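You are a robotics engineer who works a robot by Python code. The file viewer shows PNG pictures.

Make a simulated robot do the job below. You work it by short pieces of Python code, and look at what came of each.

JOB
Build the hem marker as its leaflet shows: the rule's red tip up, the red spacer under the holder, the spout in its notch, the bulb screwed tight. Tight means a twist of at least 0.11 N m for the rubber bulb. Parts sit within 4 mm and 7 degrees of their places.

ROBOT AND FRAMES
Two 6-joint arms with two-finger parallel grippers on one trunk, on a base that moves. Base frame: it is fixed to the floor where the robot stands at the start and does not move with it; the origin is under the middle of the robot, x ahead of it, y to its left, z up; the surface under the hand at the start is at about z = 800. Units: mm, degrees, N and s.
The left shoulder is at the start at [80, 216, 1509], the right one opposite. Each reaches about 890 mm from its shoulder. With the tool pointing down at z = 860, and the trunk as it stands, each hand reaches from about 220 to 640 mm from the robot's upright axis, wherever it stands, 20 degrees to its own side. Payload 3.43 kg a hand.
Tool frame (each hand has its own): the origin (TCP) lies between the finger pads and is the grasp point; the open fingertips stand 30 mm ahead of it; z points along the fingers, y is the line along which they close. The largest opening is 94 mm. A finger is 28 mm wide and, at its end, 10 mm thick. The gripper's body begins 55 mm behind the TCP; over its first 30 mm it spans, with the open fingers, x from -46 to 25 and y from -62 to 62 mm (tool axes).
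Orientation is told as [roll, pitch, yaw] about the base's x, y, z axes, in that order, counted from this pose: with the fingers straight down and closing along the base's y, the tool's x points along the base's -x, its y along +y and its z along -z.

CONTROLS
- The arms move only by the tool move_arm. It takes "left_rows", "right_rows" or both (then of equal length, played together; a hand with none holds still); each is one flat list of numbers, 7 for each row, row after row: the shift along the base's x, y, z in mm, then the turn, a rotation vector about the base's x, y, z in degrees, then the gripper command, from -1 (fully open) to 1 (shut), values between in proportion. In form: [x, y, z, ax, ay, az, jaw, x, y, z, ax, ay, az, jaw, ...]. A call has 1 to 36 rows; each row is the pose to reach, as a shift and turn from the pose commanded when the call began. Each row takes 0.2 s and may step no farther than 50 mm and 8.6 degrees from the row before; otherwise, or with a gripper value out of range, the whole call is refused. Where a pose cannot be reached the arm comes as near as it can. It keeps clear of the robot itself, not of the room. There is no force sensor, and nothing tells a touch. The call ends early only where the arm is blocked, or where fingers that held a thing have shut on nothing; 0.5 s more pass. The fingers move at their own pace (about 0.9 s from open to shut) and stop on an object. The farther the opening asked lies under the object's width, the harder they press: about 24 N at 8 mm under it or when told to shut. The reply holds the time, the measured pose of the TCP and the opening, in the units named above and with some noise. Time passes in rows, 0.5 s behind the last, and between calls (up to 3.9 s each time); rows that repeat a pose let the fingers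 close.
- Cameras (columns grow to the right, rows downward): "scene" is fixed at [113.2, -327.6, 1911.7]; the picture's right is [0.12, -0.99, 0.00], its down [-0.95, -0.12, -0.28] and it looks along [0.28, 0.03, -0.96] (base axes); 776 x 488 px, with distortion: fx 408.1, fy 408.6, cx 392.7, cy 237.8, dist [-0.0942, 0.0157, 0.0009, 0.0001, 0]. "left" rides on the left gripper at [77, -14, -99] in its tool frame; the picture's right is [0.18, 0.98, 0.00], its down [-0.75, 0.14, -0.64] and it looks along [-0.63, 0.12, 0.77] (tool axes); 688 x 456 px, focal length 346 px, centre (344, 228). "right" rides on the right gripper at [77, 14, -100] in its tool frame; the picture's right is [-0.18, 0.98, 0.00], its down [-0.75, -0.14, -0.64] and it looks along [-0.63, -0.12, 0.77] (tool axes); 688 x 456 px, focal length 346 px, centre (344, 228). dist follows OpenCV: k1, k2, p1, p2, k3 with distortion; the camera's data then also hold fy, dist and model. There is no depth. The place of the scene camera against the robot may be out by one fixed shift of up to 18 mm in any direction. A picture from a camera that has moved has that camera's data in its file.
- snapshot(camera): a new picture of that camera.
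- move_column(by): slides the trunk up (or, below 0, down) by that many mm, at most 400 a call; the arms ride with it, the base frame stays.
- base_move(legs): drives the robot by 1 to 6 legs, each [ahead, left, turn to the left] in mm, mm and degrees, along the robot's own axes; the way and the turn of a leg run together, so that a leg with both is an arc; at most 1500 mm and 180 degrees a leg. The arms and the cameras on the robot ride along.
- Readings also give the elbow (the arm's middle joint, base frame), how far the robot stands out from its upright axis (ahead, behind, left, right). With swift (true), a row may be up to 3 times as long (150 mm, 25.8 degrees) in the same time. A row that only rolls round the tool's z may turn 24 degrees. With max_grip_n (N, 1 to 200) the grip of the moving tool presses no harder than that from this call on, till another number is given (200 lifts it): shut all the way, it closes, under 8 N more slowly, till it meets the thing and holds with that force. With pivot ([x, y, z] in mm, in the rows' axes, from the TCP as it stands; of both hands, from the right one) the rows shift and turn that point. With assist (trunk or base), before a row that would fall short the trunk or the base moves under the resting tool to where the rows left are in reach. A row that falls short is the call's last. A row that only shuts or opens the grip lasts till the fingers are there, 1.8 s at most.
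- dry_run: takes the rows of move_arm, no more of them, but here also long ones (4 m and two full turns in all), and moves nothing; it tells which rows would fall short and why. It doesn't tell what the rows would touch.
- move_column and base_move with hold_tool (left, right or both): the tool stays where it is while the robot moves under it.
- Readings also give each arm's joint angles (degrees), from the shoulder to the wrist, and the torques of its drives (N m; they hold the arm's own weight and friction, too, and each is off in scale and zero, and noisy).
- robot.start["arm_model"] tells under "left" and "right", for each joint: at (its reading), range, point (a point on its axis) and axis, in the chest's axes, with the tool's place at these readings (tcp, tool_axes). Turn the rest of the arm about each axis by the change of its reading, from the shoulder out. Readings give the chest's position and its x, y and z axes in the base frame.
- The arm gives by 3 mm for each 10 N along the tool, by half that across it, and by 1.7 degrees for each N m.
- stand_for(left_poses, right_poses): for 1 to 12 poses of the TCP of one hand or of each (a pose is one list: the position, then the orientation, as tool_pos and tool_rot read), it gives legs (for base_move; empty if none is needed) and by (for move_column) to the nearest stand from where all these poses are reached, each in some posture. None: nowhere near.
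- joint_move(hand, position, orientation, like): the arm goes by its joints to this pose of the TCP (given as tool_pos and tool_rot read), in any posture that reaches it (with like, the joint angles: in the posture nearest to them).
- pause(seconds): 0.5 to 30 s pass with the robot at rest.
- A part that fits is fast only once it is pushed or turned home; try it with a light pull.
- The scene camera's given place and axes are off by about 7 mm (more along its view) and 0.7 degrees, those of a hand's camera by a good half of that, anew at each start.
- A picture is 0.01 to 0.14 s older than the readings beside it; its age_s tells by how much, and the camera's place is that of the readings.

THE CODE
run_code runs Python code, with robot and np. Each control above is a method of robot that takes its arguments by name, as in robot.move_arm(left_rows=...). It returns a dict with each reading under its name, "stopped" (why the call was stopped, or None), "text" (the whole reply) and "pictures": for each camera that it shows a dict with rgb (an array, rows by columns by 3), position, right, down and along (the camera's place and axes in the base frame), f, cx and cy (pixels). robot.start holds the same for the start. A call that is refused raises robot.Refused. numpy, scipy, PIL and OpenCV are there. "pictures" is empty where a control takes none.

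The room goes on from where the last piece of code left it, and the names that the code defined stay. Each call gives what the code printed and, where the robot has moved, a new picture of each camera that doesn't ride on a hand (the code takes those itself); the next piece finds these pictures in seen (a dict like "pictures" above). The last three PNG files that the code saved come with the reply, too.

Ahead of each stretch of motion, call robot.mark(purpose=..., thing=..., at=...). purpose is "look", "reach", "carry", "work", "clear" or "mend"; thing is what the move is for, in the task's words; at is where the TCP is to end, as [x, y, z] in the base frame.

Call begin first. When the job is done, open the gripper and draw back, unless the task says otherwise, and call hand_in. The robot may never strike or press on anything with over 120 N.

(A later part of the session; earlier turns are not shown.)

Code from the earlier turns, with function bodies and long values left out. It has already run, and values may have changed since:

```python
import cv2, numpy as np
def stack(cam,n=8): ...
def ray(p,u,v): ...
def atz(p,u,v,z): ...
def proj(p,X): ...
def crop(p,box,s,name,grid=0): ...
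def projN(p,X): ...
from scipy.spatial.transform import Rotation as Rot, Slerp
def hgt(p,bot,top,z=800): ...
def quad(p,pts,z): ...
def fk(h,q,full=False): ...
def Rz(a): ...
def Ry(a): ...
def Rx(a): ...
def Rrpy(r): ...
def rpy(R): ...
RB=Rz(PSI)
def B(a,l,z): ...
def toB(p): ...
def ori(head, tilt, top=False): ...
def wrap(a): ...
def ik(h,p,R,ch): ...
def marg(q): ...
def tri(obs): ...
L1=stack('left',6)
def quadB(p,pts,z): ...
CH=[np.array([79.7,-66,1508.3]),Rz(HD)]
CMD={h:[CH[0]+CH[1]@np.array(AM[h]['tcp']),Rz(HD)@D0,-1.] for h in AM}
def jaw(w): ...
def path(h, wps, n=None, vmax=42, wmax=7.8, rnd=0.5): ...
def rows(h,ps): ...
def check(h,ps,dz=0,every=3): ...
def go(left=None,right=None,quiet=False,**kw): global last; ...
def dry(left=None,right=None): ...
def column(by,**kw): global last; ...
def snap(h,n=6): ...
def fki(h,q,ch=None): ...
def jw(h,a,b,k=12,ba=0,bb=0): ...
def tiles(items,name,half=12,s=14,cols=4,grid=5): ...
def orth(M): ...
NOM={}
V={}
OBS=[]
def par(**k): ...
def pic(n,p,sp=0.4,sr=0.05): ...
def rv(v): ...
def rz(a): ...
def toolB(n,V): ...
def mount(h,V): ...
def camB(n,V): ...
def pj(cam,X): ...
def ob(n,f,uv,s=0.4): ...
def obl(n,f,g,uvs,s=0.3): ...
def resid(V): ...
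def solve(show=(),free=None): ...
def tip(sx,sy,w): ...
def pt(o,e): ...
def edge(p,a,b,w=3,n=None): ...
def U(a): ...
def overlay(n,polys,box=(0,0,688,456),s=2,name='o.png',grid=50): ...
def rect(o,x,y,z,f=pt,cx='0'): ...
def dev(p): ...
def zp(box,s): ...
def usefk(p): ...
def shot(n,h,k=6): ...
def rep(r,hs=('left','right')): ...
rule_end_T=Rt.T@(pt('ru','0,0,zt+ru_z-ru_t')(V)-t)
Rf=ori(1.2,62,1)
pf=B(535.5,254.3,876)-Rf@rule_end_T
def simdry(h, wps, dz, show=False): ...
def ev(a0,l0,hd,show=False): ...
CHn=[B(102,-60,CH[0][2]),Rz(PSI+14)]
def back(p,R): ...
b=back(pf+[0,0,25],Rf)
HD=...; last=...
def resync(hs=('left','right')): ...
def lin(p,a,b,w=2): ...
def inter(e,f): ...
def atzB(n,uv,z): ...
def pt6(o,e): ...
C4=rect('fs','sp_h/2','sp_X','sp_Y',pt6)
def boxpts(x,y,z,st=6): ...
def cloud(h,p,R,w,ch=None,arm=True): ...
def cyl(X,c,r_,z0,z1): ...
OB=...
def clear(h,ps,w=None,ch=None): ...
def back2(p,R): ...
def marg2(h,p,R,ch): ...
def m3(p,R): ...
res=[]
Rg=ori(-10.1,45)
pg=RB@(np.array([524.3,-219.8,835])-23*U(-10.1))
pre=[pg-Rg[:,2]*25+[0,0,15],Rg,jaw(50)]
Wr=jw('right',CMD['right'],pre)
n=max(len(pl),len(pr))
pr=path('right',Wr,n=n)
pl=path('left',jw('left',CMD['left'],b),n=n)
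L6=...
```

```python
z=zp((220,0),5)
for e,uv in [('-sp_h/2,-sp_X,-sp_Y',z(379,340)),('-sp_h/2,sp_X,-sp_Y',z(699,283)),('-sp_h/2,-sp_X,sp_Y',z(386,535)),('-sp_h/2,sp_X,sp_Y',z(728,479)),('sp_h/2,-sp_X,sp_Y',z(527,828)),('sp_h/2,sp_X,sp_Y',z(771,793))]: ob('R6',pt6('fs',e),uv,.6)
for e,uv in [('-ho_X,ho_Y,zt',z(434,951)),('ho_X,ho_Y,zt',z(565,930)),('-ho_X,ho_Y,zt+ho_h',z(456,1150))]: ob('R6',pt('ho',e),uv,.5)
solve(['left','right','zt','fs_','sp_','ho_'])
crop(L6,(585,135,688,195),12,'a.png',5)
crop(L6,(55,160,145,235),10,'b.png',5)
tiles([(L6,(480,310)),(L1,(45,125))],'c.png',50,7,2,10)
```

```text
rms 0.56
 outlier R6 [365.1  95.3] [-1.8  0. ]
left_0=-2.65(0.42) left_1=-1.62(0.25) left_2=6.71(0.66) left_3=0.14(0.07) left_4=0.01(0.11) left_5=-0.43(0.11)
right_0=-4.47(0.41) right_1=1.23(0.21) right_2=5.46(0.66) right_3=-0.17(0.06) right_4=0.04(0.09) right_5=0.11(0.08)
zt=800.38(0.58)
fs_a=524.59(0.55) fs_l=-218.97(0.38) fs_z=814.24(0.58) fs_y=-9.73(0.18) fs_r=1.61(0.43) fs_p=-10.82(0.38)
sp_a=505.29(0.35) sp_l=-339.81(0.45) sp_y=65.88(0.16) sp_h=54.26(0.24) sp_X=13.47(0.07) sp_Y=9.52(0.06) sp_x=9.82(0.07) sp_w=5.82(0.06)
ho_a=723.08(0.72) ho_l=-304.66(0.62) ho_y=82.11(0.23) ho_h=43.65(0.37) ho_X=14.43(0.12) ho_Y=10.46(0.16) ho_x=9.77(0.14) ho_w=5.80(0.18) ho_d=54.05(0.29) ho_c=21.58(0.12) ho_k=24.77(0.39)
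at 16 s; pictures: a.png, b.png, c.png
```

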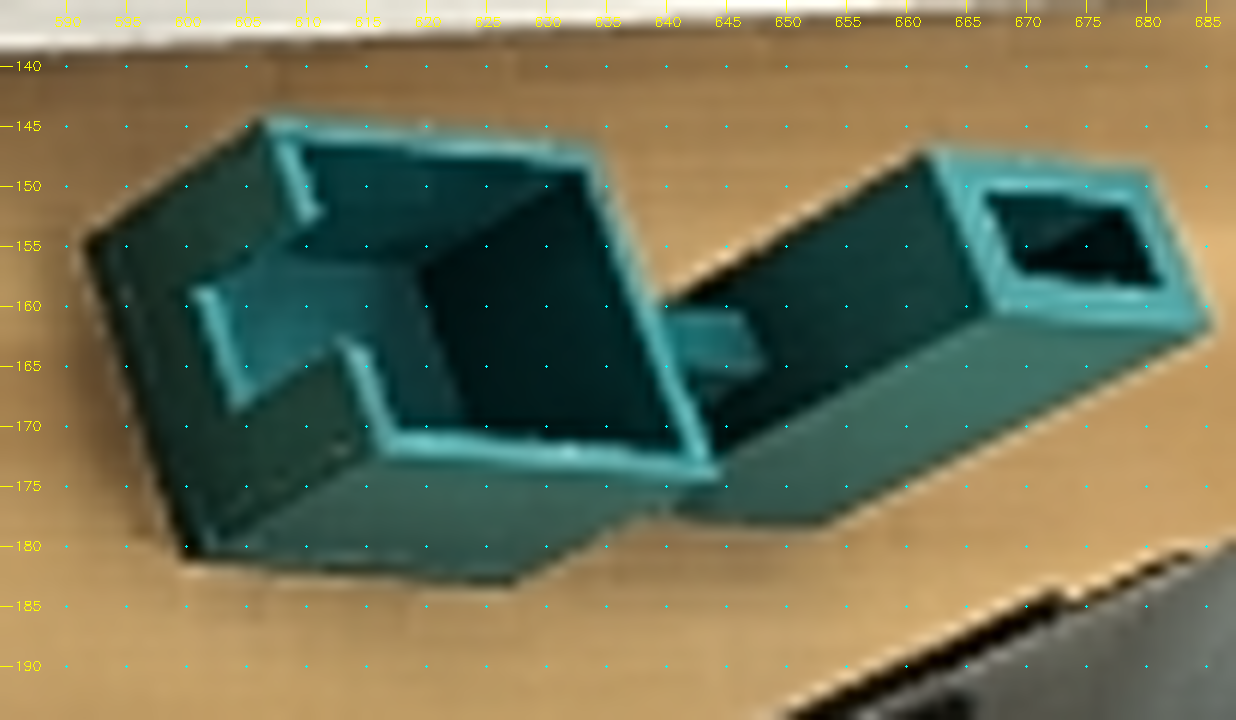

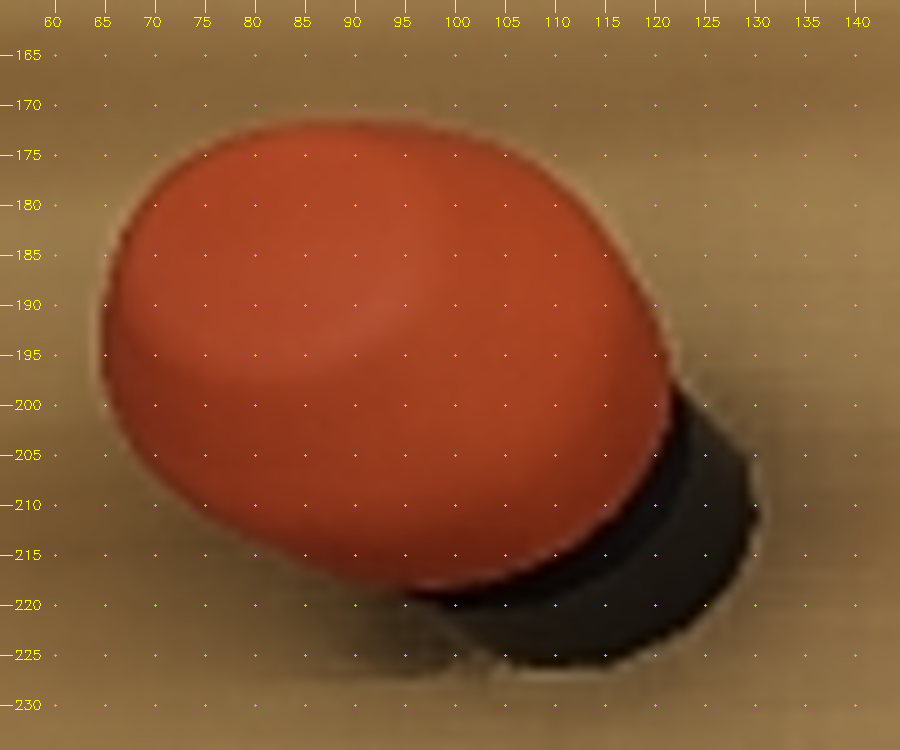

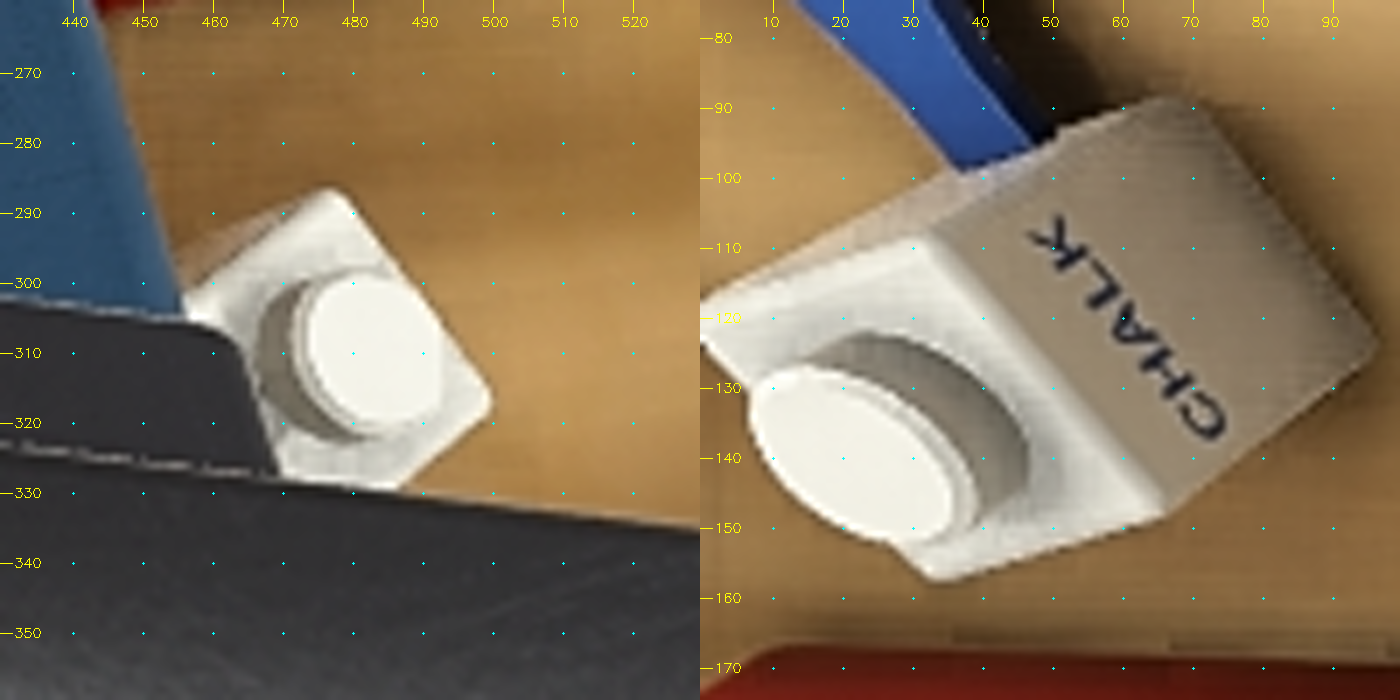

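```python
OBS[:]=[o for o in OBS if not (o[0]=='R6' and abs(o[3][0]-365.1)<.1)]
for e,uv in [('ho_d+ho_c,-ho_c,zt',(591.2,154.7)),('ho_d+ho_c,ho_c,zt',(599.6,181.3)),('ho_d-ho_c,ho_c,zt',(627,183.6)),('ho_d+ho_c,-ho_c,zt+ho_k',(606.5,144.1)),('ho_d-ho_c,-ho_c,zt+ho_k',(634.4,147)),('ho_d-ho_c,ho_c,zt+ho_k',(644.8,174.6)),
 ('ho_X,-ho_Y,zt+ho_h',(661.7,146.8)),('-ho_X,-ho_Y,zt+ho_h',(680.5,148.7)),('-ho_X,ho_Y,zt+ho_h',(686,162.3)),('ho_X,ho_Y,zt+ho_h',(666.8,160.7)),('-ho_X,ho_Y,zt',(653,178.6))]: ob('L6',pt('ho',e),uv)
par(bo_a=(558,20),bo_l=(32,20),bo_y=(207,5),bo_n=(61,5),bo_h=(48,4),bo_X=(17.5,1))
for n,uv in [('L6',(483.1,309.5)),('L1',(21.2,139.3)),('R0',(566.8,78.6))]: ob(n,pt('bo','0,0,zt+bo_n'),uv)
solve(['left','right','zt','fs_','bo_','so_','ru_'])
yw=V['fs_y'];Rg=ori(yw,45);pg=RB@(np.array([V['fs_a'],V['fs_l'],V['zt']+34])-23*U(yw))
go(right=path('right',[(pg,Rg,jaw(46))],n=3))
go(right=[[pg,Rg,1.]])
R7=shot('R7','right')
overlay('R7',[C4,rect('fs','sp_h/2','sp_X','-sp_Y',pt6)],(220,60,480,320),5,'r.png',10)
```

```text
rms 0.53
left_0=-2.40(0.38) left_1=-1.64(0.19) left_2=6.19(0.62) left_3=0.13(0.05) left_4=-0.14(0.09) left_5=-0.43(0.07)
right_0=-4.30(0.38) right_1=1.29(0.20) right_2=4.85(0.61) right_3=-0.15(0.05) right_4=-0.01(0.08) right_5=0.13(0.07)
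zt=800.73(0.51)
fs_a=524.56(0.52) fs_l=-219.29(0.38) fs_z=814.37(0.53) fs_y=-9.58(0.19) fs_r=2.04(0.53) fs_p=-10.96(0.45)
bo_a=562.41(0.53) bo_l=35.54(0.63) bo_y=207.00(5.00) bo_n=59.19(0.96) bo_h=48.00(4.00) bo_X=17.50(1.00)
so_a=537.51(1.55) so_l=254.32(0.43) so_y=91.19(0.43) so_z=57.57(2.52) so_b=10.03(2.88) so_X=16.49(0.22) so_Y=12.41(0.26) so_x=9.62(0.19) so_w=5.61(0.19)
ru_a=683.45(1.35) ru_l=440.72(0.42) ru_y=1.16(0.09) ru_z=24.11(0.63) ru_L=278.56(0.93) ru_w=8.74(0.06) ru_t=5.00(0.30)
right cmd [ 501.9 -215.5  834.7] fkerr [ 0.1 -0.9 -0.4] [ 0.   0.1 -0.3] merr [-0.8 -0.2  0.2] w 46.9 q [-9.6, -23.9, 0.0, 98.0, -24.1, -33.1, 33.8] tq [-0.43, -0.2, 0.51, 6.68, -0.24, 0.68, 0.02]
t 17.1 stopped None trunk [-780.0, 60.0]
right cmd [ 501.9 -215.5  834.7] fkerr [-0.1 -0.6 -0.3] [-0.   0.3 -0.2] merr [-0.7 -0.  -0.6] w 26.9 q [-9.6, -23.9, 0.0, 98.1, -23.8, -33.3, 33.4] tq [0.81, 1.63, 0.18, 7.26, -0.36, 0.95, -0.03]
t 18.3 stopped None trunk [-780.0, 60.0]
at 18 s; pictures: scene, r.png
```

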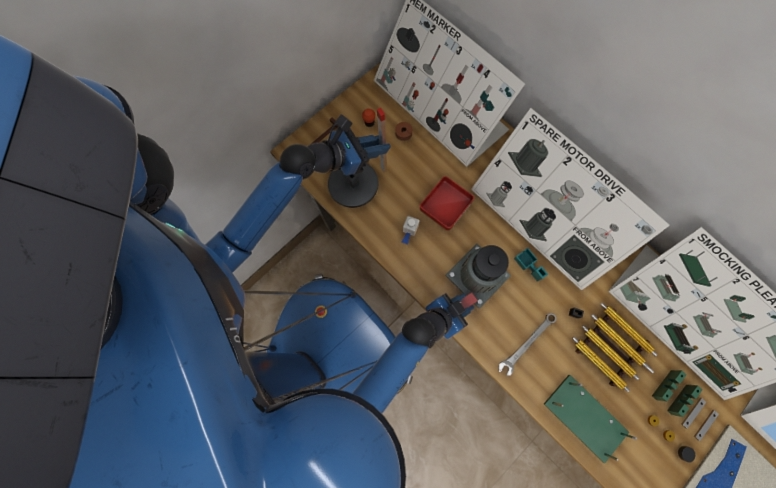

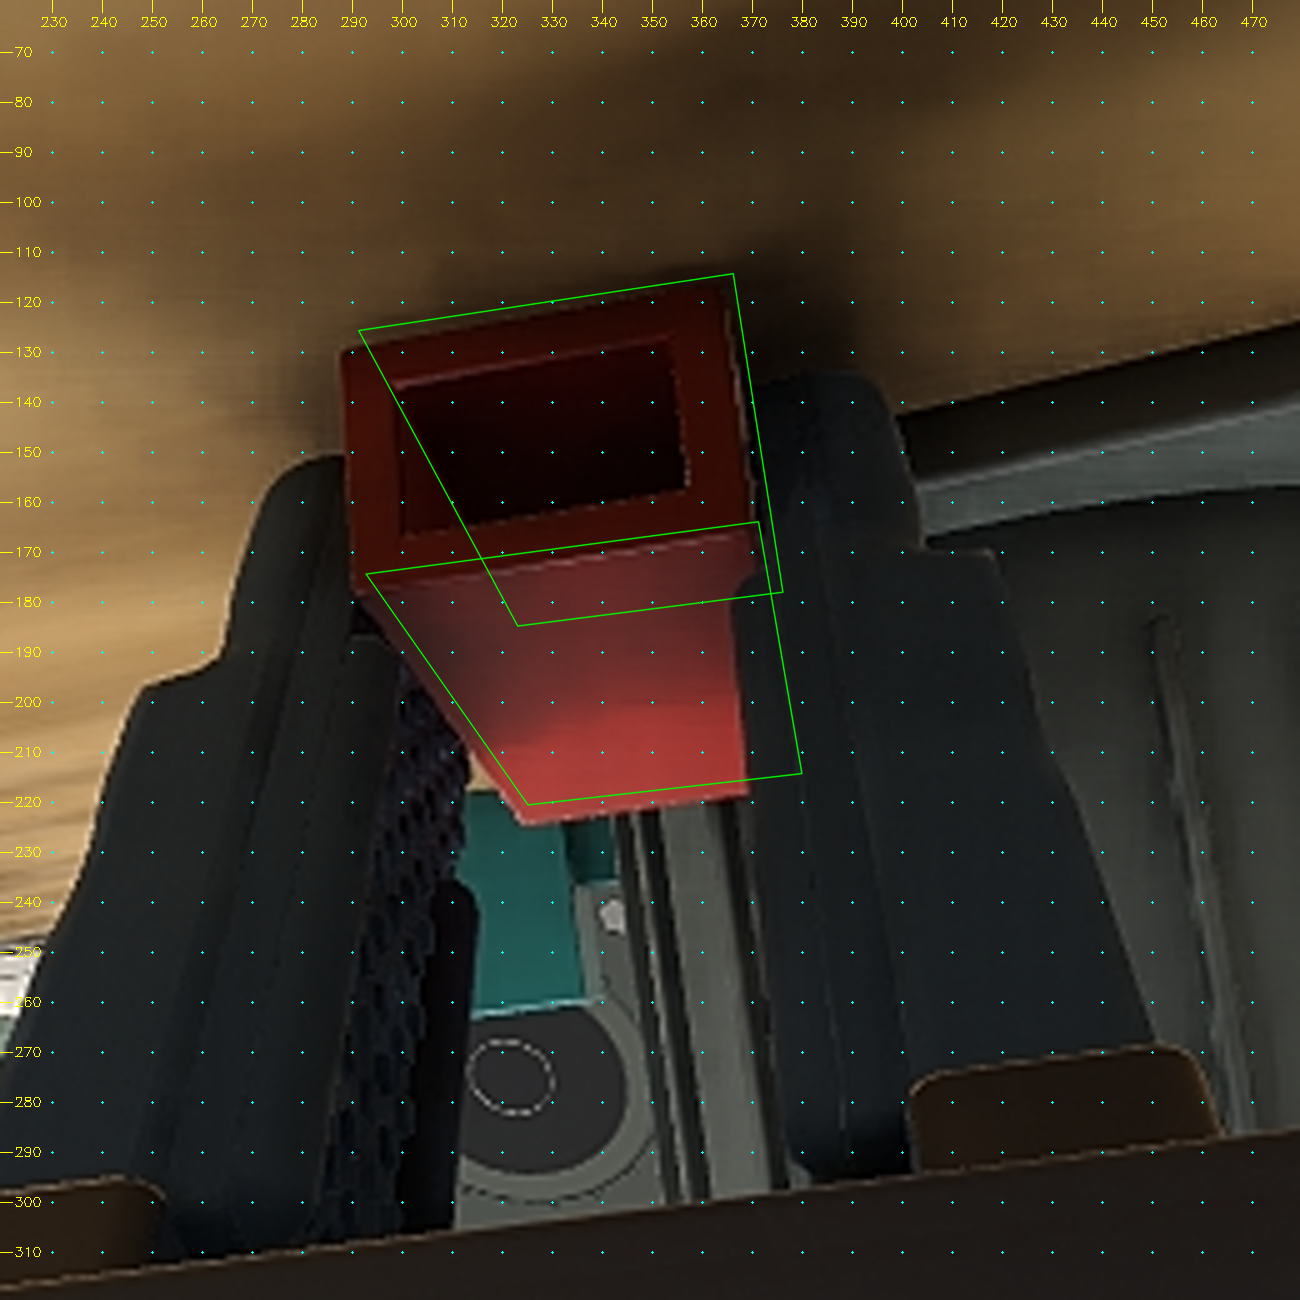

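```python
def ptT(o,e,R0_):
    c=compile(e,'','eval')
    return lambda V:np.array([V[o+'_0'],V[o+'_1'],V[o+'_2']])+R0_@rv([V[o+'_3'],V[o+'_4'],V[o+'_5']])@np.array(eval(c,{},V),float)
def held(o,p0,sp=(3,.7,3),sr=(1,3,1)): par(**{f'{o}_{i}':(p0[i],sp[i]) for i in range(3)},**{f'{o}_{i+3}':(0,sr[i]) for i in range(3)})
def hpose(o,R0_): return np.array([V[o+'_%d'%i] for i in range(3)]),R0_@rv([V[o+'_%d'%i] for i in (3,4,5)])
t,Rt=toolB('R7',V);H1=ori(0,45).T@RB@Ry(-11)
held('h1',Rt.T@(pt6('fs','0,0,0')(V)-t))
z=zp((220,60),5)
for e,uv in [('-sp_h/2,-sp_X,-sp_Y',z(340,351)),('-sp_h/2,-sp_X,sp_Y',z(353,594)),('sp_h/2,-sp_X,sp_Y',z(521,827)),('-sp_h/2,sp_X,sp_Y',z(753,529)),('-sp_h/2,sp_x,sp_w',z(686,488)),('-sp_h/2,-sp_x,-sp_w',z(396,391))]: ob('right',ptT('h1',e,H1),uv,.6)
obl('right',ptT('h1','sp_h/2,-sp_X,sp_Y',H1),ptT('h1','sp_h/2,sp_X,sp_Y',H1),[z(745,794)])
solve(['h1'],['h1']);c,Rh=hpose('h1',H1)
Rsd=RB@rz(-10)@Ry(90)@Rx(180)@Rh.T; print(toB(Rsd[:,2])*100,toB(Rsd[:,0])*100)
psd=B(495,-55,V['zt']+V['sp_h']/2)-Rsd@c;print(toB(psd))
a=[CMD['right'][0]+B(-15,8,50),CMD['right'][1],1.]
pr=path('right',[(CMD['right'][0]+B(-3,0,18),None,None),a]+jw('right',a,[psd+[0,0,30],Rsd,1.])+[(psd+[0,0,8],Rsd,1.)]);check('right',pr);clear('right',pr,27)
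print(min(cyl((boxpts((-27,27),(-14,14),(-10,10))@Rh.T+c)@(RB.T@R).T+toB(p),*OB['motor']) for p,R,j in pr))
if dry(right=pr):
    robot.mark(purpose='mend',thing='red spacer',at=psd.round().tolist())
    go(right=pr);R8=shot('R8','right')
def inW(n,f): return lambda V:(lambda t,R:t+R@f(V))(*toolB(n,V))
def hrect(n,o,H,x,y,z,cx='0'): return [inW(n,f) for f in rect(o,x,y,z,lambda o,e:ptT(o,e,H),cx)]
overlay('R8',[hrect('R8','h1',H1,'sp_h/2','sp_X','sp_Y')],name='r.png')
```

```text
rms 0.54
h1_0=-2.63(0.38) h1_1=-0.25(0.19) h1_2=28.71(0.59) h1_3=0.10(0.35) h1_4=-0.92(0.24) h1_5=-0.08(0.31)
[ 82.5 -14.5 -54.6] [53.8 -9.3 83.8]
[472.7 -51.3 845.8]
0 [ 497. -214.  855.] [-10. -26.   0. 103. -23. -36.  33.] m28 el [  57. -239. 1106.] wr [ 354. -189. 1000.]
3 [ 487. -194.  878.] [-17. -27.   0. 109. -27. -43.  22.] m35 el [  51. -256. 1110.] wr [ 346. -169. 1025.]
6 [ 488. -176.  871.] [-23. -26.   0. 107. -31. -46.   6.] m38 el [  63. -266. 1106.] wr [ 348. -150. 1019.]
9 [ 488. -158.  867.] [-29. -24.   0. 105. -36. -49. -10.] m41 el [  76. -273. 1103.] wr [ 347. -129. 1014.]
12 [ 487. -139.  864.] [-35. -23.   0. 103. -40. -52. -26.] m43 el [  90. -278. 1100.] wr [ 344. -108. 1008.]
15 [ 486. -119.  864.] [-41. -21.   0. 101. -45. -55. -42.] m45 el [ 104. -281. 1098.] wr [ 339.  -86. 1003.]
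18 [483. -98. 865.] [-47. -20.   0.  99. -50. -59. -58.] m46 el [ 117. -282. 1095.] wr [330. -64. 997.]
21 [479. -75. 870.] [-53. -18.   0.  97. -54. -62. -75.] m48 el [ 130. -281. 1093.] wr [318. -42. 992.]
24 [473. -52. 869.] [-59. -17.   0.  93. -59. -64. -90.] m48 el [ 143. -276. 1091.] wr [304. -22. 981.]
25 [473. -51. 854.] [-59. -16.   0.  89. -61. -63. -88.] m48 el [ 146. -271. 1090.] wr [303. -21. 966.]
right clear {'motor': (21.2, 0), 'table': (21.1, 15), 'bottle': (53.6, 25)}
6.129586013660884
every row is in reach
right cmd [472.7 -51.3 853.8] fkerr [-1.   0.2 -0.9] [-0.2 -0.1  0.1] merr [-1.1  0.4 -1.6] w 26.9 q [-59.1, -15.6, 0.0, 89.2, -60.9, -62.9, -87.6] tq [0.16, 2.84, 0.22, 6.68, -1.03, -0.06, -0.08]
t 23.9 stopped None trunk [-780.0, 60.0]
at 24 s; pictures: scene, r.png
```

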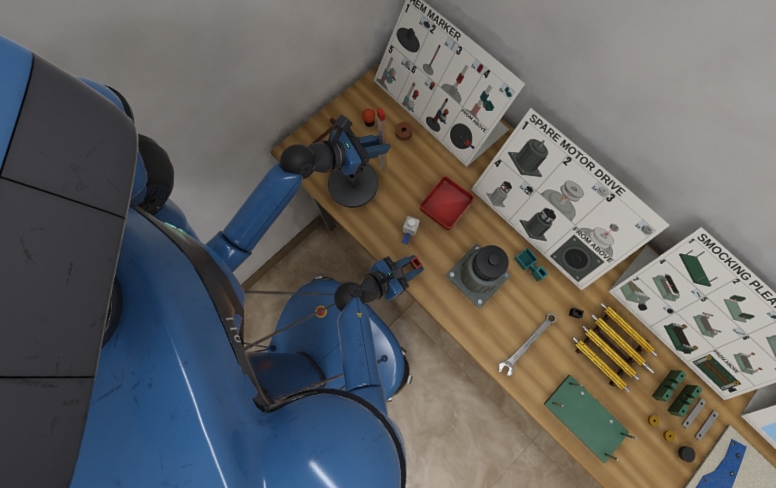

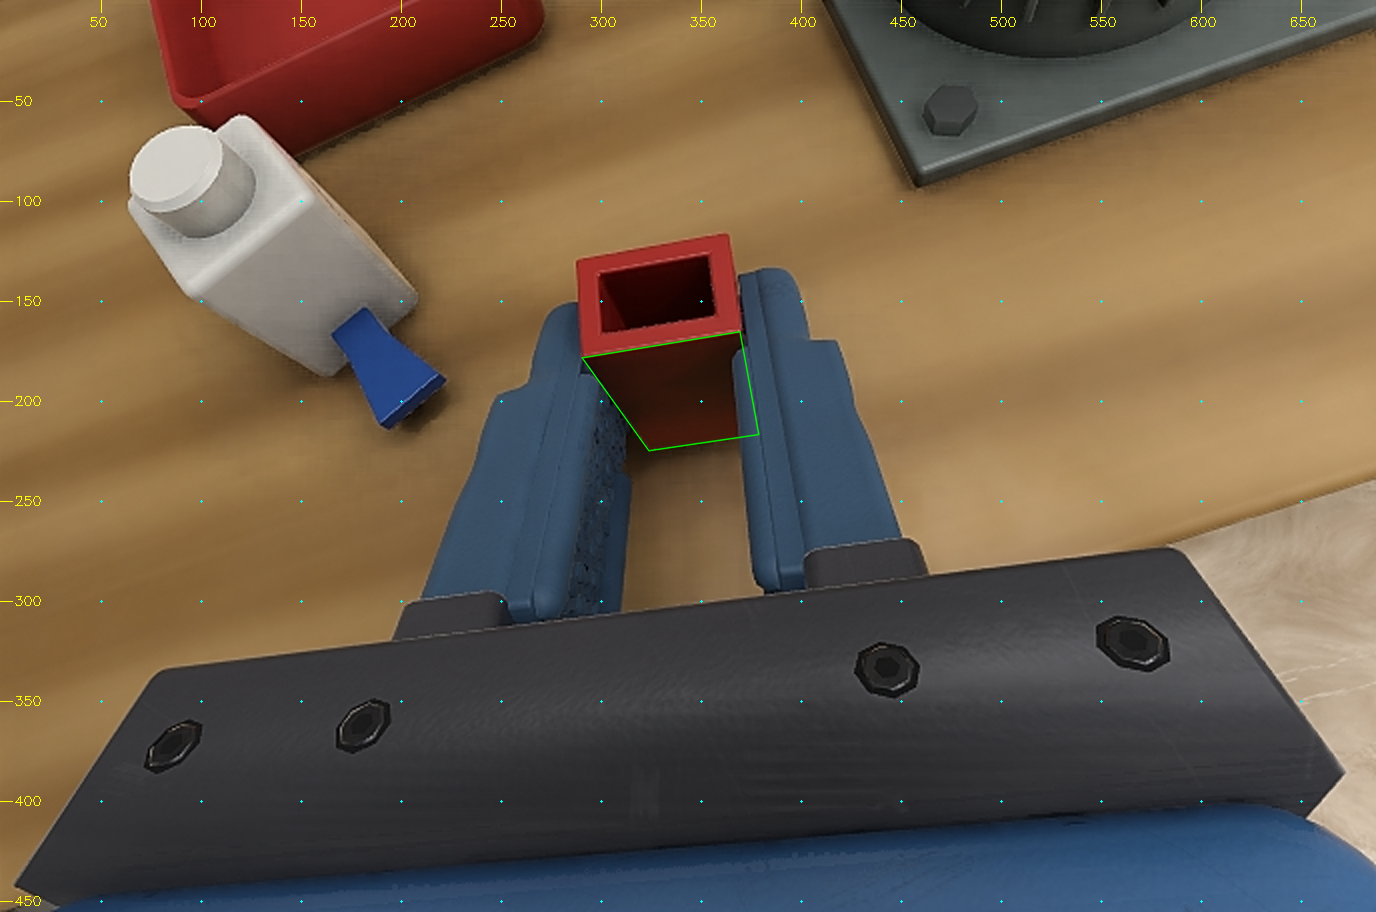

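```python
go(right=path('right',[(psd+[0,0,0.3],None,None)],n=2))
go(right=[[CMD['right'][0],CMD['right'][1],jaw(46)]])
R9=shot('R9','right')
Rg=ori(80,47);pg=RB@(np.array([495,-55,V['zt']+V['sp_h']])-14.5*U(80))
pre=[pg+RB@(-12*U(80))+[0,0,40],Rg,jaw(42)]
a=[CMD['right'][0]+B(-15,2,52),CMD['right'][1],jaw(46)]
Wr=jw('right',a,pre)
for w in Wr: w[0][2]=max(w[0][2],898)
pr=path('right',[a]+Wr+[(pg+RB@(-10*U(80))+[0,0,25],Rg,jaw(42))]);check('right',pr)
OB['spacer']=((495,-55),16,800,855);OB['bottle']=((562,35),27,800,862);clear('right',pr[1:-1])
if dry(right=pr):
    go(right=pr);R10=shot('R10','right')
par(s2_a=(494,5),s2_l=(-55,5),s2_y=(80,3))
overlay('R10',[rect('s2','sp_X','sp_Y','zt+sp_h'),rect('s2','sp_X','sp_Y','zt'),rect('so','so_X','so_Y','zt+so_z')],name='r.png')
overlay('R10',[rect('s2','sp_X','sp_Y','zt+sp_h'),rect('s2','sp_X','sp_Y','zt')],(270,10,400,200),6,'a.png',10)
overlay('R9',[rect('s2','sp_X','sp_Y','zt+sp_h'),rect('s2','sp_X','sp_Y','zt')],(260,100,410,240),7,'b.png',10)
```

```text
right cmd [472.7 -51.3 846.1] fkerr [-0.4  0.  -0.3] [ 0.  0. -0.] merr [-0.7  1.1 -0.4] w 26.9 q [-58.9, -15.1, 0.0, 87.5, -61.3, -62.2, -86.4] tq [0.31, 2.98, 0.22, 6.7, -0.96, 0.05, -0.06]
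t 24.5 stopped None trunk [-780.0, 60.0]
right cmd [472.7 -51.3 846.1] fkerr [ 0.   0.9 -0.4] [0.1 0.  0.1] merr [-0.5  1.4 -0.5] w 45.7 q [-58.9, -15.0, 0.0, 87.4, -61.3, -62.1, -86.4] tq [-0.07, 1.99, 0.38, 5.94, -0.93, 0.02, 0.0]
t 25.3 stopped None trunk [-780.0, 60.0]
0 [467. -51. 866.] [-60. -17.   0.  93. -60. -65. -89.] m47 el [ 144. -277. 1091.] wr [298. -21. 978.]
3 [456. -73. 898.] [-55. -19.   0. 106. -44. -75. -96.] m40 el [ 131. -284. 1093.] wr [ 318.  -30. 1043.]
6 [447. -92. 898.] [-44. -18.   0. 112. -27. -83. -96.] m32 el [ 124. -270. 1092.] wr [ 358.  -52. 1078.]
9 [439. -95. 898.] [-33. -16.   0. 114.  -9. -89. -92.] m26 el [ 124. -253. 1090.] wr [ 394.  -83. 1098.]
12 [441. -86. 898.] [-22. -15.   0. 113.   8. -91. -87.] m24 el [ 128. -238. 1088.] wr [ 426. -123. 1099.]
15 [458. -77. 898.] [-11. -13.   0. 108.  27. -88. -84.] m27 el [ 135. -226. 1087.] wr [ 450. -172. 1079.]
18 [488. -80. 893.] [  0. -11.   0.  98.  46. -82. -86.] m33 el [ 148. -218. 1086.] wr [ 464. -225. 1036.]
19 [491. -79. 880.] [  1. -10.   0.  95.  47. -80. -88.] m35 el [ 152. -218. 1085.] wr [ 465. -227. 1020.]
right clear {'spacer': (10.4, 17), 'table': (59.1, 6), 'motor': (31.3, 17)}
every row is in reach
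right cmd [490.7 -79.1 880.1] fkerr [0.5 0.4 0.8] [ 0.   0.1 -0.1] merr [0.1 2.  0.7] w 42.8 q [0.5, -10.1, 0.0, 95.1, 47.2, -80.4, -87.8] tq [-0.53, 3.93, 0.11, 6.79, 0.85, 0.09, 0.03]
t 29.8 stopped None trunk [-780.0, 60.0]
at 30 s; pictures: scene, r.png, a.png, b.png
```

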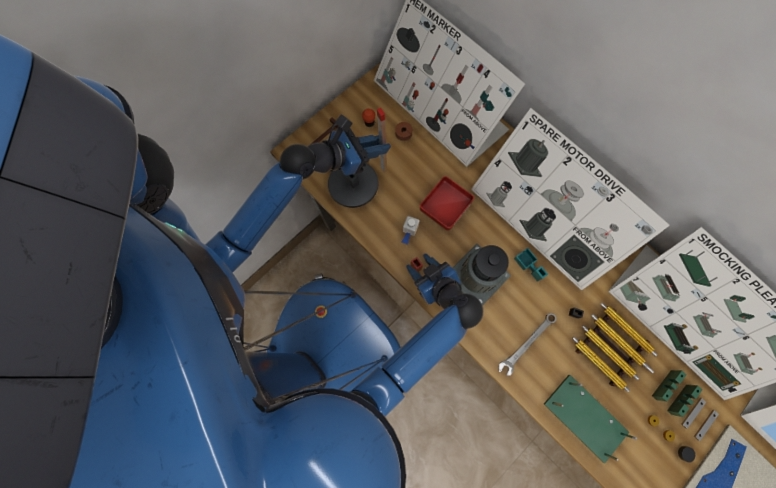

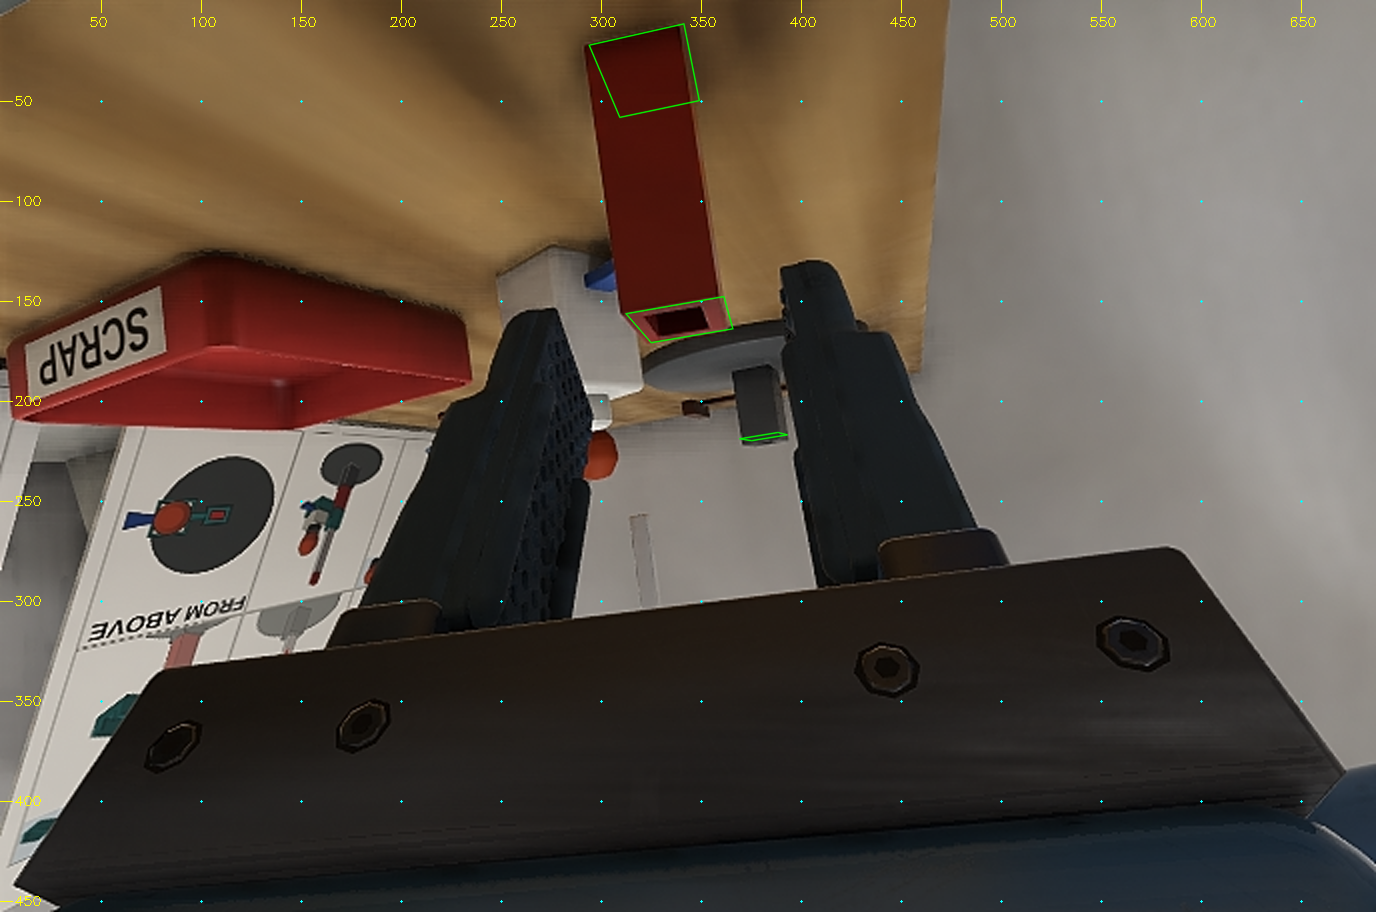

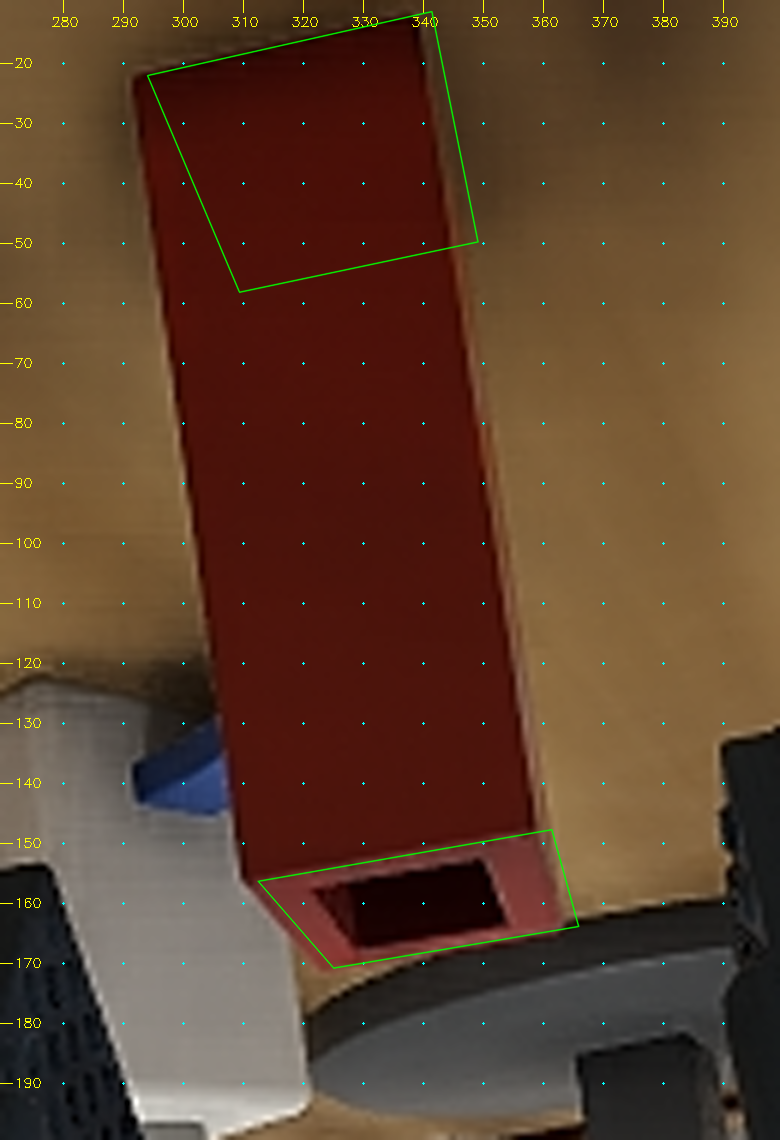

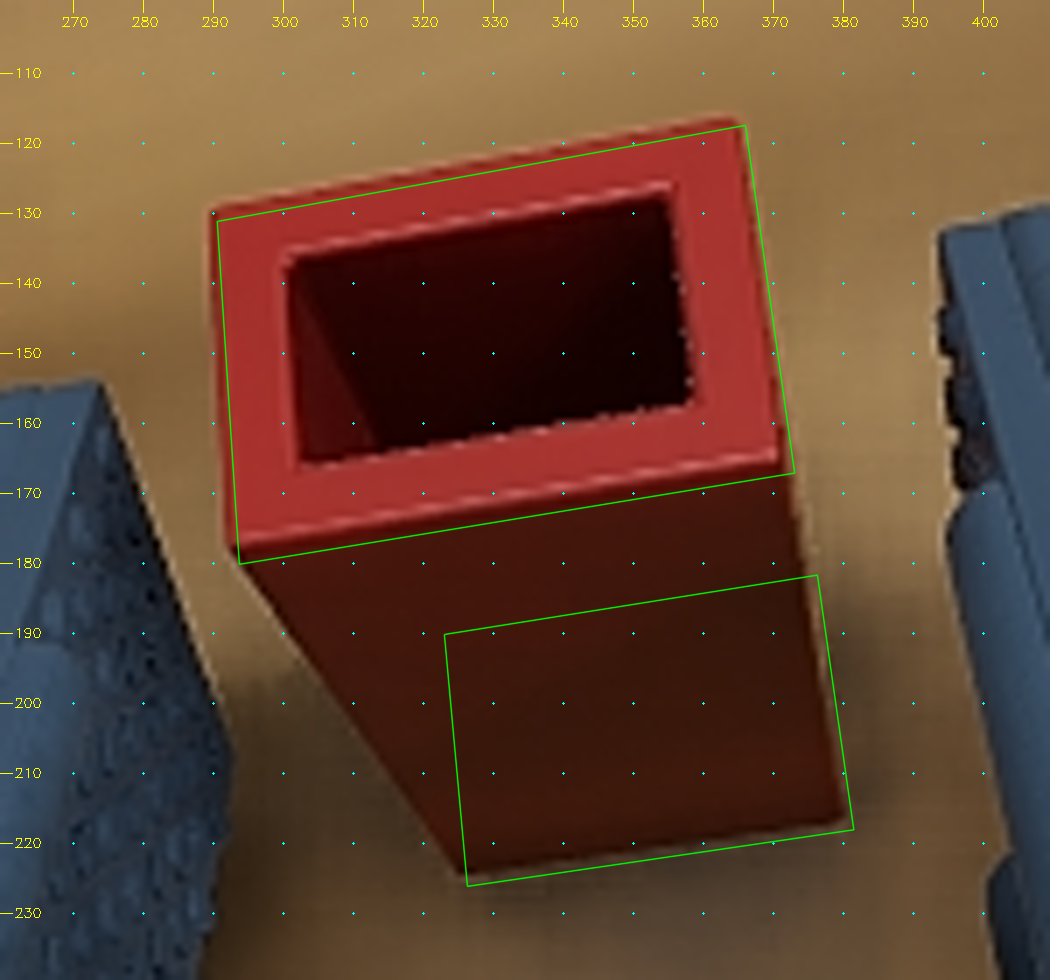

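```python
z=zp((260,100),7)
for e,uv in [('sp_X,-sp_Y,zt+sp_h',z(207,207)),('-sp_X,-sp_Y,zt+sp_h',z(739,114)),('-sp_X,sp_Y,zt+sp_h',z(786,458)),('sp_X,sp_Y,zt+sp_h',z(226,548)),('sp_X,sp_Y,zt',z(459,876)),('-sp_X,sp_Y,zt',z(845,820)),('sp_x,-sp_w,zt+sp_h',z(286,258)),('-sp_x,-sp_w,zt+sp_h',z(672,193)),('-sp_x,sp_w,zt+sp_h',z(695,404)),('sp_x,sp_w,zt+sp_h',z(299,467))]: ob('R9',pt('s2',e),uv)
z=zp((270,10),6)
for e,uv in [('-sp_X,-sp_Y,zt',z(130,77)),('-sp_X,sp_Y,zt',z(417,13)),('-sp_X,-sp_Y,zt+sp_h',z(241,880)),('-sp_X,sp_Y,zt+sp_h',z(535,830)),('-sp_x,-sp_w,zt+sp_h',z(313,890)),('-sp_x,sp_w,zt+sp_h',z(487,859)),('sp_x,sp_w,zt+sp_h',z(508,924)),('sp_x,-sp_w,zt+sp_h',z(358,949))]: ob('R10',pt('s2',e),uv,.5)
solve(['left','right','zt','s2_','sp_'])
yw=V['s2_y'];Rg=ori(yw,47);pg=RB@(np.array([V['s2_a'],V['s2_l'],V['zt']+V['sp_h']])-14*U(yw))
go(right=path('right',[(pg,Rg,jaw(38))],n=2))
go(right=[[pg,Rg,1.]])
R11=shot('R11','right')
overlay('R11',[rect('s2','sp_X','sp_Y','zt+sp_h'),rect('s2','sp_X','sp_Y','zt')],(240,40,440,290),5,'a.png',10)
crop(R10,(305,165,405,305),9,'b.png',5);
```

```text
rms 0.54
left_0=-2.43(0.32) left_1=-1.65(0.19) left_2=6.46(0.52) left_3=0.13(0.05) left_4=-0.15(0.08) left_5=-0.43(0.07)
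right_0=-4.31(0.30) right_1=1.27(0.18) right_2=5.12(0.52) right_3=-0.17(0.05) right_4=-0.03(0.07) right_5=0.11(0.06)
zt=800.62(0.38)
s2_a=495.01(0.38) s2_l=-54.91(0.39) s2_y=79.58(0.20)
sp_a=505.28(0.32) sp_l=-340.12(0.37) sp_y=65.88(0.16) sp_h=54.34(0.19) sp_X=13.50(0.06) sp_Y=9.52(0.05) sp_x=9.75(0.06) sp_w=5.80(0.04)
right cmd [492.5 -68.7 855. ] fkerr [0.8 1.8 0.6] [ 0.  -0.  -0.1] merr [-0.2  2.3  0. ] w 38.0 q [-1.9, -9.0, 0.0, 89.4, 47.9, -75.2, -89.4] tq [0.18, 3.75, 0.44, 6.31, 0.8, 0.01, 0.07]
t 30.8 stopped None trunk [-780.0, 60.0]
right cmd [492.5 -68.7 855. ] fkerr [-0.2  1.8  0.7] [ 0.   0.1 -0.1] merr [-0.8  4.2  1.7] w 19.2 q [-1.9, -9.1, 0.0, 89.5, 47.9, -75.3, -89.3] tq [-0.04, 4.28, 0.44, 6.34, 0.89, 0.1, 0.0]
t 31.6 stopped None trunk [-780.0, 60.0]
at 32 s; pictures: scene, a.png, b.png
```

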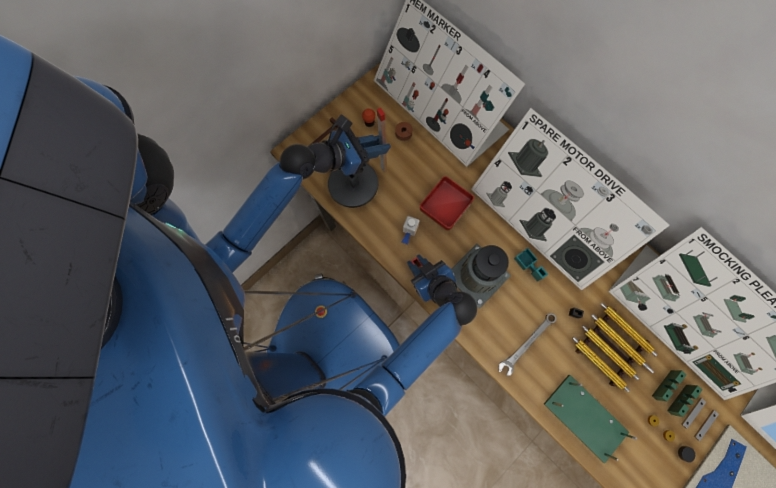

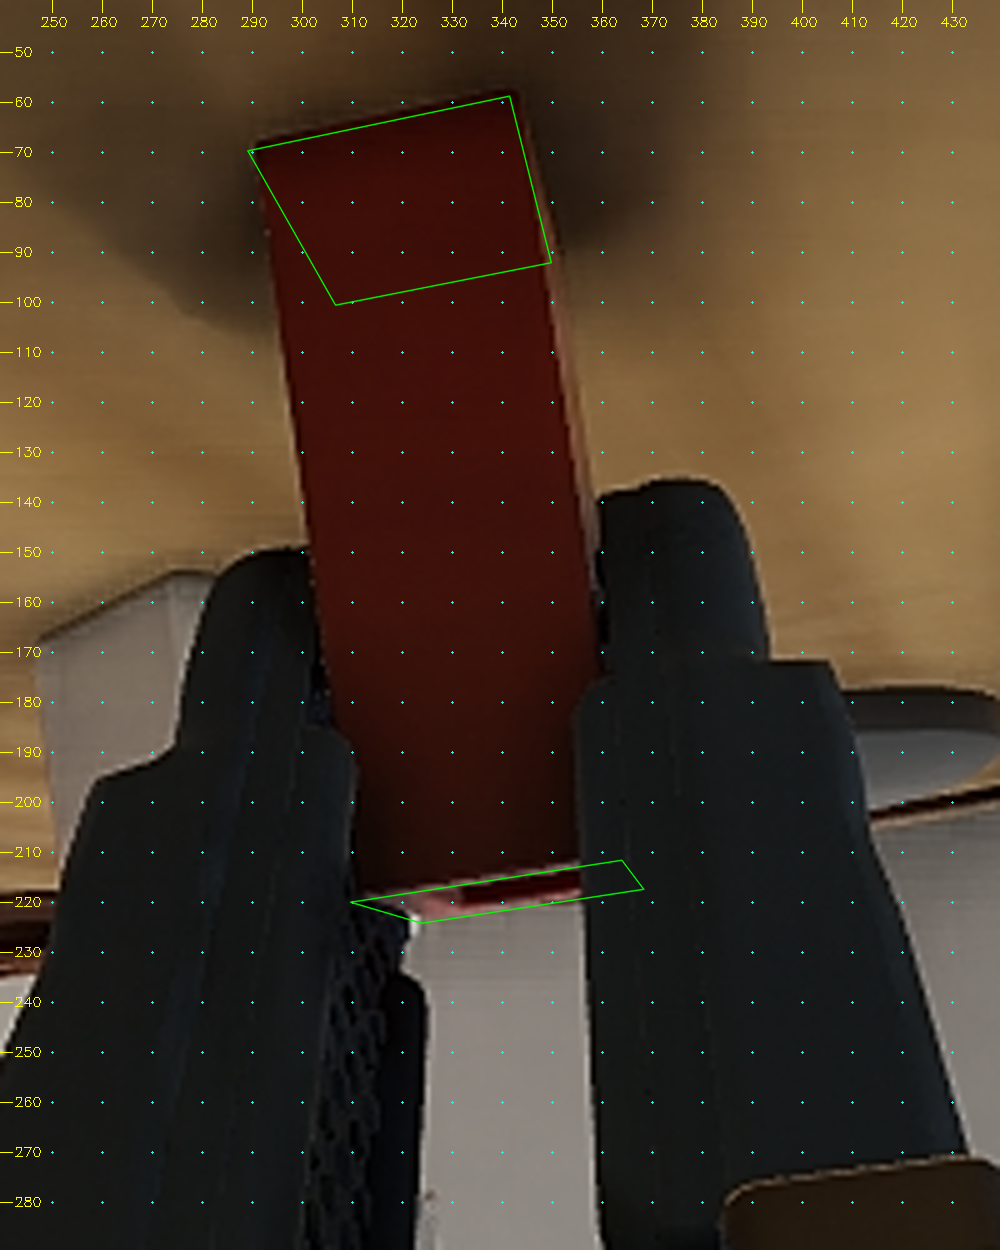

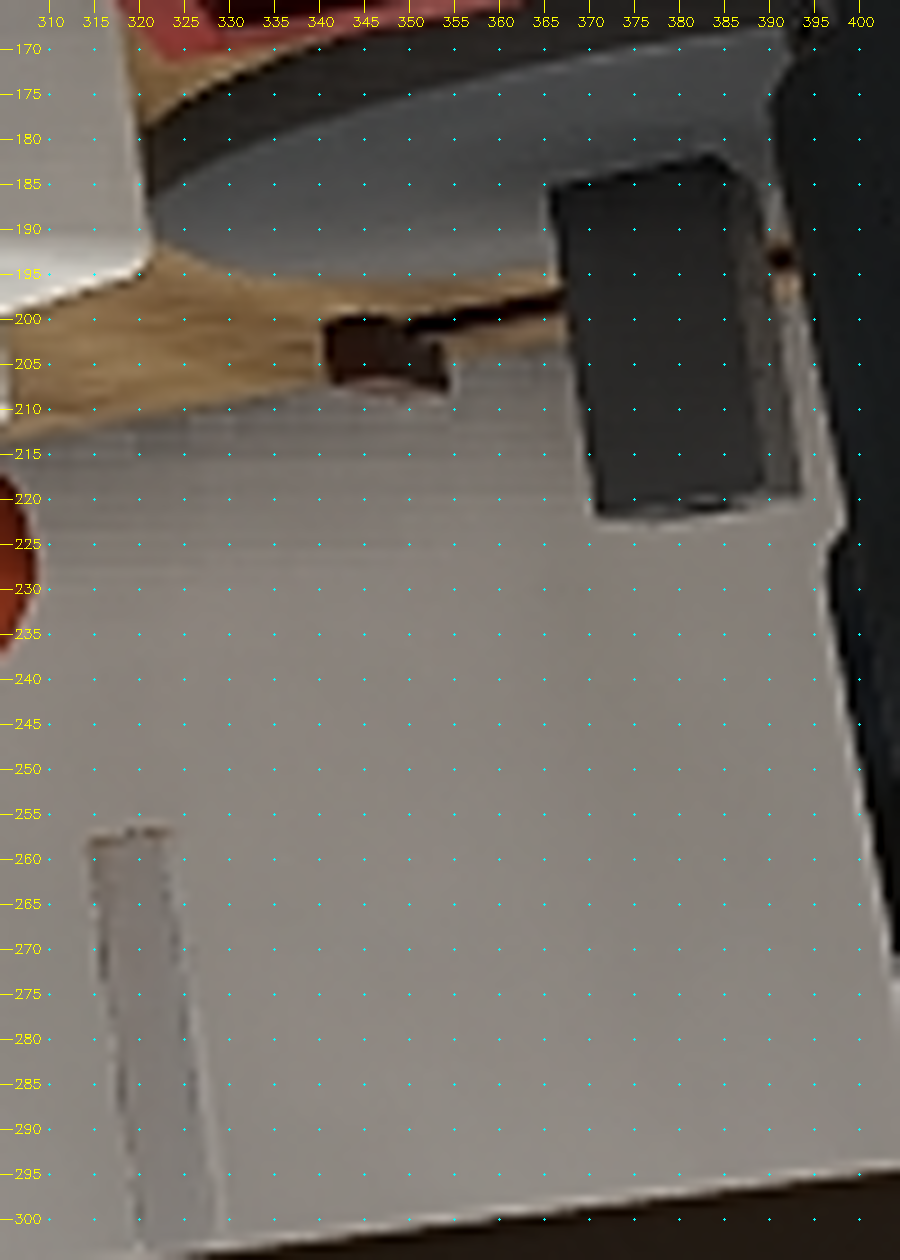

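```python
for e,uv in [('-so_X,-so_Y,zt+so_b',(365.5,185.2)),('-so_X,so_Y,zt+so_b',(384,181.8)),('-so_X,-so_Y,zt+so_z',(370.7,222)),('-so_X,so_Y,zt+so_z',(389.7,219.6))]: ob('R10',pt('so',e),uv,.5)
solve(['zt','so_','ru_'])
ob_=[B(568,158,930),ori(70,35),1.]
tgt=back(*ob_[:2])
pr=path('right',[(CMD['right'][0]+[0,0,30],None,None),(B(510,-50,930),ori(75,45),None),tgt]);check('right',pr);OB.pop('spacer');clear('right',pr,19)
from scipy.spatial import cKDTree
def mutual(pl,pr,ch=None,wl=20,wr=20): return min(cKDTree(cloud('left',a[0],a[1],wl,ch)).query(cloud('right',b[0],b[1],wr,ch))[0].min() for a,b in zip(pl,pr))
print('hands',mutual([CMD['left']]*len(pr),pr),mutual([(pf,Rf),(pf-[0,0,70],Rf)],[ob_,ob_],CHn,50))
def basemove(legs,**kw):
    global last,HD
    r=robot.base_move(legs=legs,**kw);last=r
    rel={h:(CH[1].T@(CMD[h][0]-CH[0]),CH[1].T@CMD[h][1]) for h in CMD}
    I=(np.zeros(3),np.eye(3));F={h:fki(h,np.array(r[h+'_joint angles']),I) for h in CMD}
    hs=[r['robot x, y, heading'][2],np.degrees(np.arctan2(r['chest axes'][0][1],r['chest axes'][0][0]))]+[Rot.from_matrix(Rrpy(r[h+'_tool_rot'])@F[h][1].T).as_euler('xyz',degrees=True)[2] for h in CMD]
    HD=np.mean(hs);cs=[np.array(r['chest position'])]+[np.array(r[h+'_tool_pos'])-Rz(HD)@F[h][0] for h in CMD]
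    for h in CMD: cs.append(robot.snapshot(camera=h)['pictures'][h]['position']-Rz(HD)@(F[h][0]+F[h][1]@NOM[h][0]))
    print(np.round(hs,2),cs,r['robot x, y, heading'])
    c=np.mean(cs,0);c[2]=CH[0][2];CH[0]=c;CH[1]=Rz(HD)
    for h in CMD: CMD[h][0]=CH[0]+CH[1]@rel[h][0];CMD[h][1]=CH[1]@rel[h][1]
    rep(r);return r
if mutual([CMD['left']]*len(pr),pr)>20 and dry(right=pr):
    robot.mark(purpose='carry',thing='rule and red spacer',at=(pf+[0,0,25]).round().tolist())
    r=go(right=pr)
    if not r['stopped']:
        R12=shot('R12','right');L7=shot('L7','left')
        basemove([[-8,-58,15.05]])
        R13=shot('R13','right');L8=shot('L8','left')
        SO=[rect('so','so_X','so_Y','zt+so_z'),rect('so','so_x','so_w','zt+so_z')]
        overlay('R12',SO,name='a.png');overlay('R13',SO,name='r.png');overlay('L8',SO,name='l.png')
```

```text
rms 0.54
zt=800.56(0.37)
so_a=535.85(0.52) so_l=254.43(0.40) so_y=91.21(0.43) so_z=61.60(0.63) so_b=14.09(0.69) so_X=16.25(0.15) so_Y=12.16(0.17) so_x=9.48(0.16) so_w=5.53(0.18)
ru_a=684.08(1.19) ru_l=440.74(0.42) ru_y=1.15(0.09) ru_z=24.00(0.61) ru_L=278.70(0.91) ru_w=8.75(0.06) ru_t=5.00(0.30)
0 [493. -68. 873.] [ -2. -10.   0.  93.  47. -78. -87.] m37 el [ 154. -219. 1085.] wr [ 466. -216. 1013.]
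3 [536. -14. 930.] [-15.  -6.   0. 102.  36. -73. -60.] m42 el [ 178. -219. 1084.] wr [ 489. -144. 1081.]
6 [600.  73. 930.] [-29.   7.   0.  90.  18. -66. -32.] m49 el [ 253. -179. 1094.] wr [ 534.  -28. 1096.]
7 [610.  88. 930.] [-31.  10.   0.  86.  15. -65. -27.] m50 el [ 266. -168. 1098.] wr [ 543.   -8. 1098.]
right clear {'motor': (27.1, 2), 'table': (40.7, 0), 'bottle': (35.8, 5)}
hands 52.79963981301535 29.728141382598007
every row is in reach
right cmd [610.1  88.  930. ] fkerr [-1.1  1.7 -0.7] [-0.1  0.2 -0. ] merr [-3.   2.9 -1.4] w 19.3 q [-31.4, 10.2, 0.0, 86.3, 15.3, -65.0, -27.1] tq [0.42, 11.37, 0.31, 7.74, 0.48, 0.81, -0.06]
t 33.8 stopped None trunk [-780.0, 60.0]
[-25.5 -25.4 -25.3 -25.3] [array([  42.2, -110.4, 1448.6]), array([  41.9, -110.2, 1448.1]), array([  40.9, -109.7, 1447.8]), array([  42.3, -109.6, 1448. ]), array([  41.4, -108.9, 1447.3])] [41.7, -107.2, -25.5]
left cmd [ 519.4  249.7 1046. ] fkerr [0.9 0.  0.7] [ 0.2 -0.   0.1] merr [ 1.2 -0.2  0.5] w 17.7 q [7.0, -20.4, 0.0, 125.5, 23.9, -47.1, 153.5] tq [0.19, 4.08, 0.42, 6.87, 0.61, 0.97, -0.04]
right cmd [569.5 153.9 930. ] fkerr [-1.   1.  -0.6] [-0.1  0.2 -0. ] merr [-1.7  0.5 -1.1] w 19.3 q [-31.3, 10.2, 0.0, 86.3, 15.4, -65.0, -27.2] tq [-0.03, 11.45, 0.26, 7.32, 0.38, 0.78, 0.02]
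t 35.7 stopped None trunk [-780.0, 60.0]
at 36 s; pictures: scene, a.png, r.png, l.png
```

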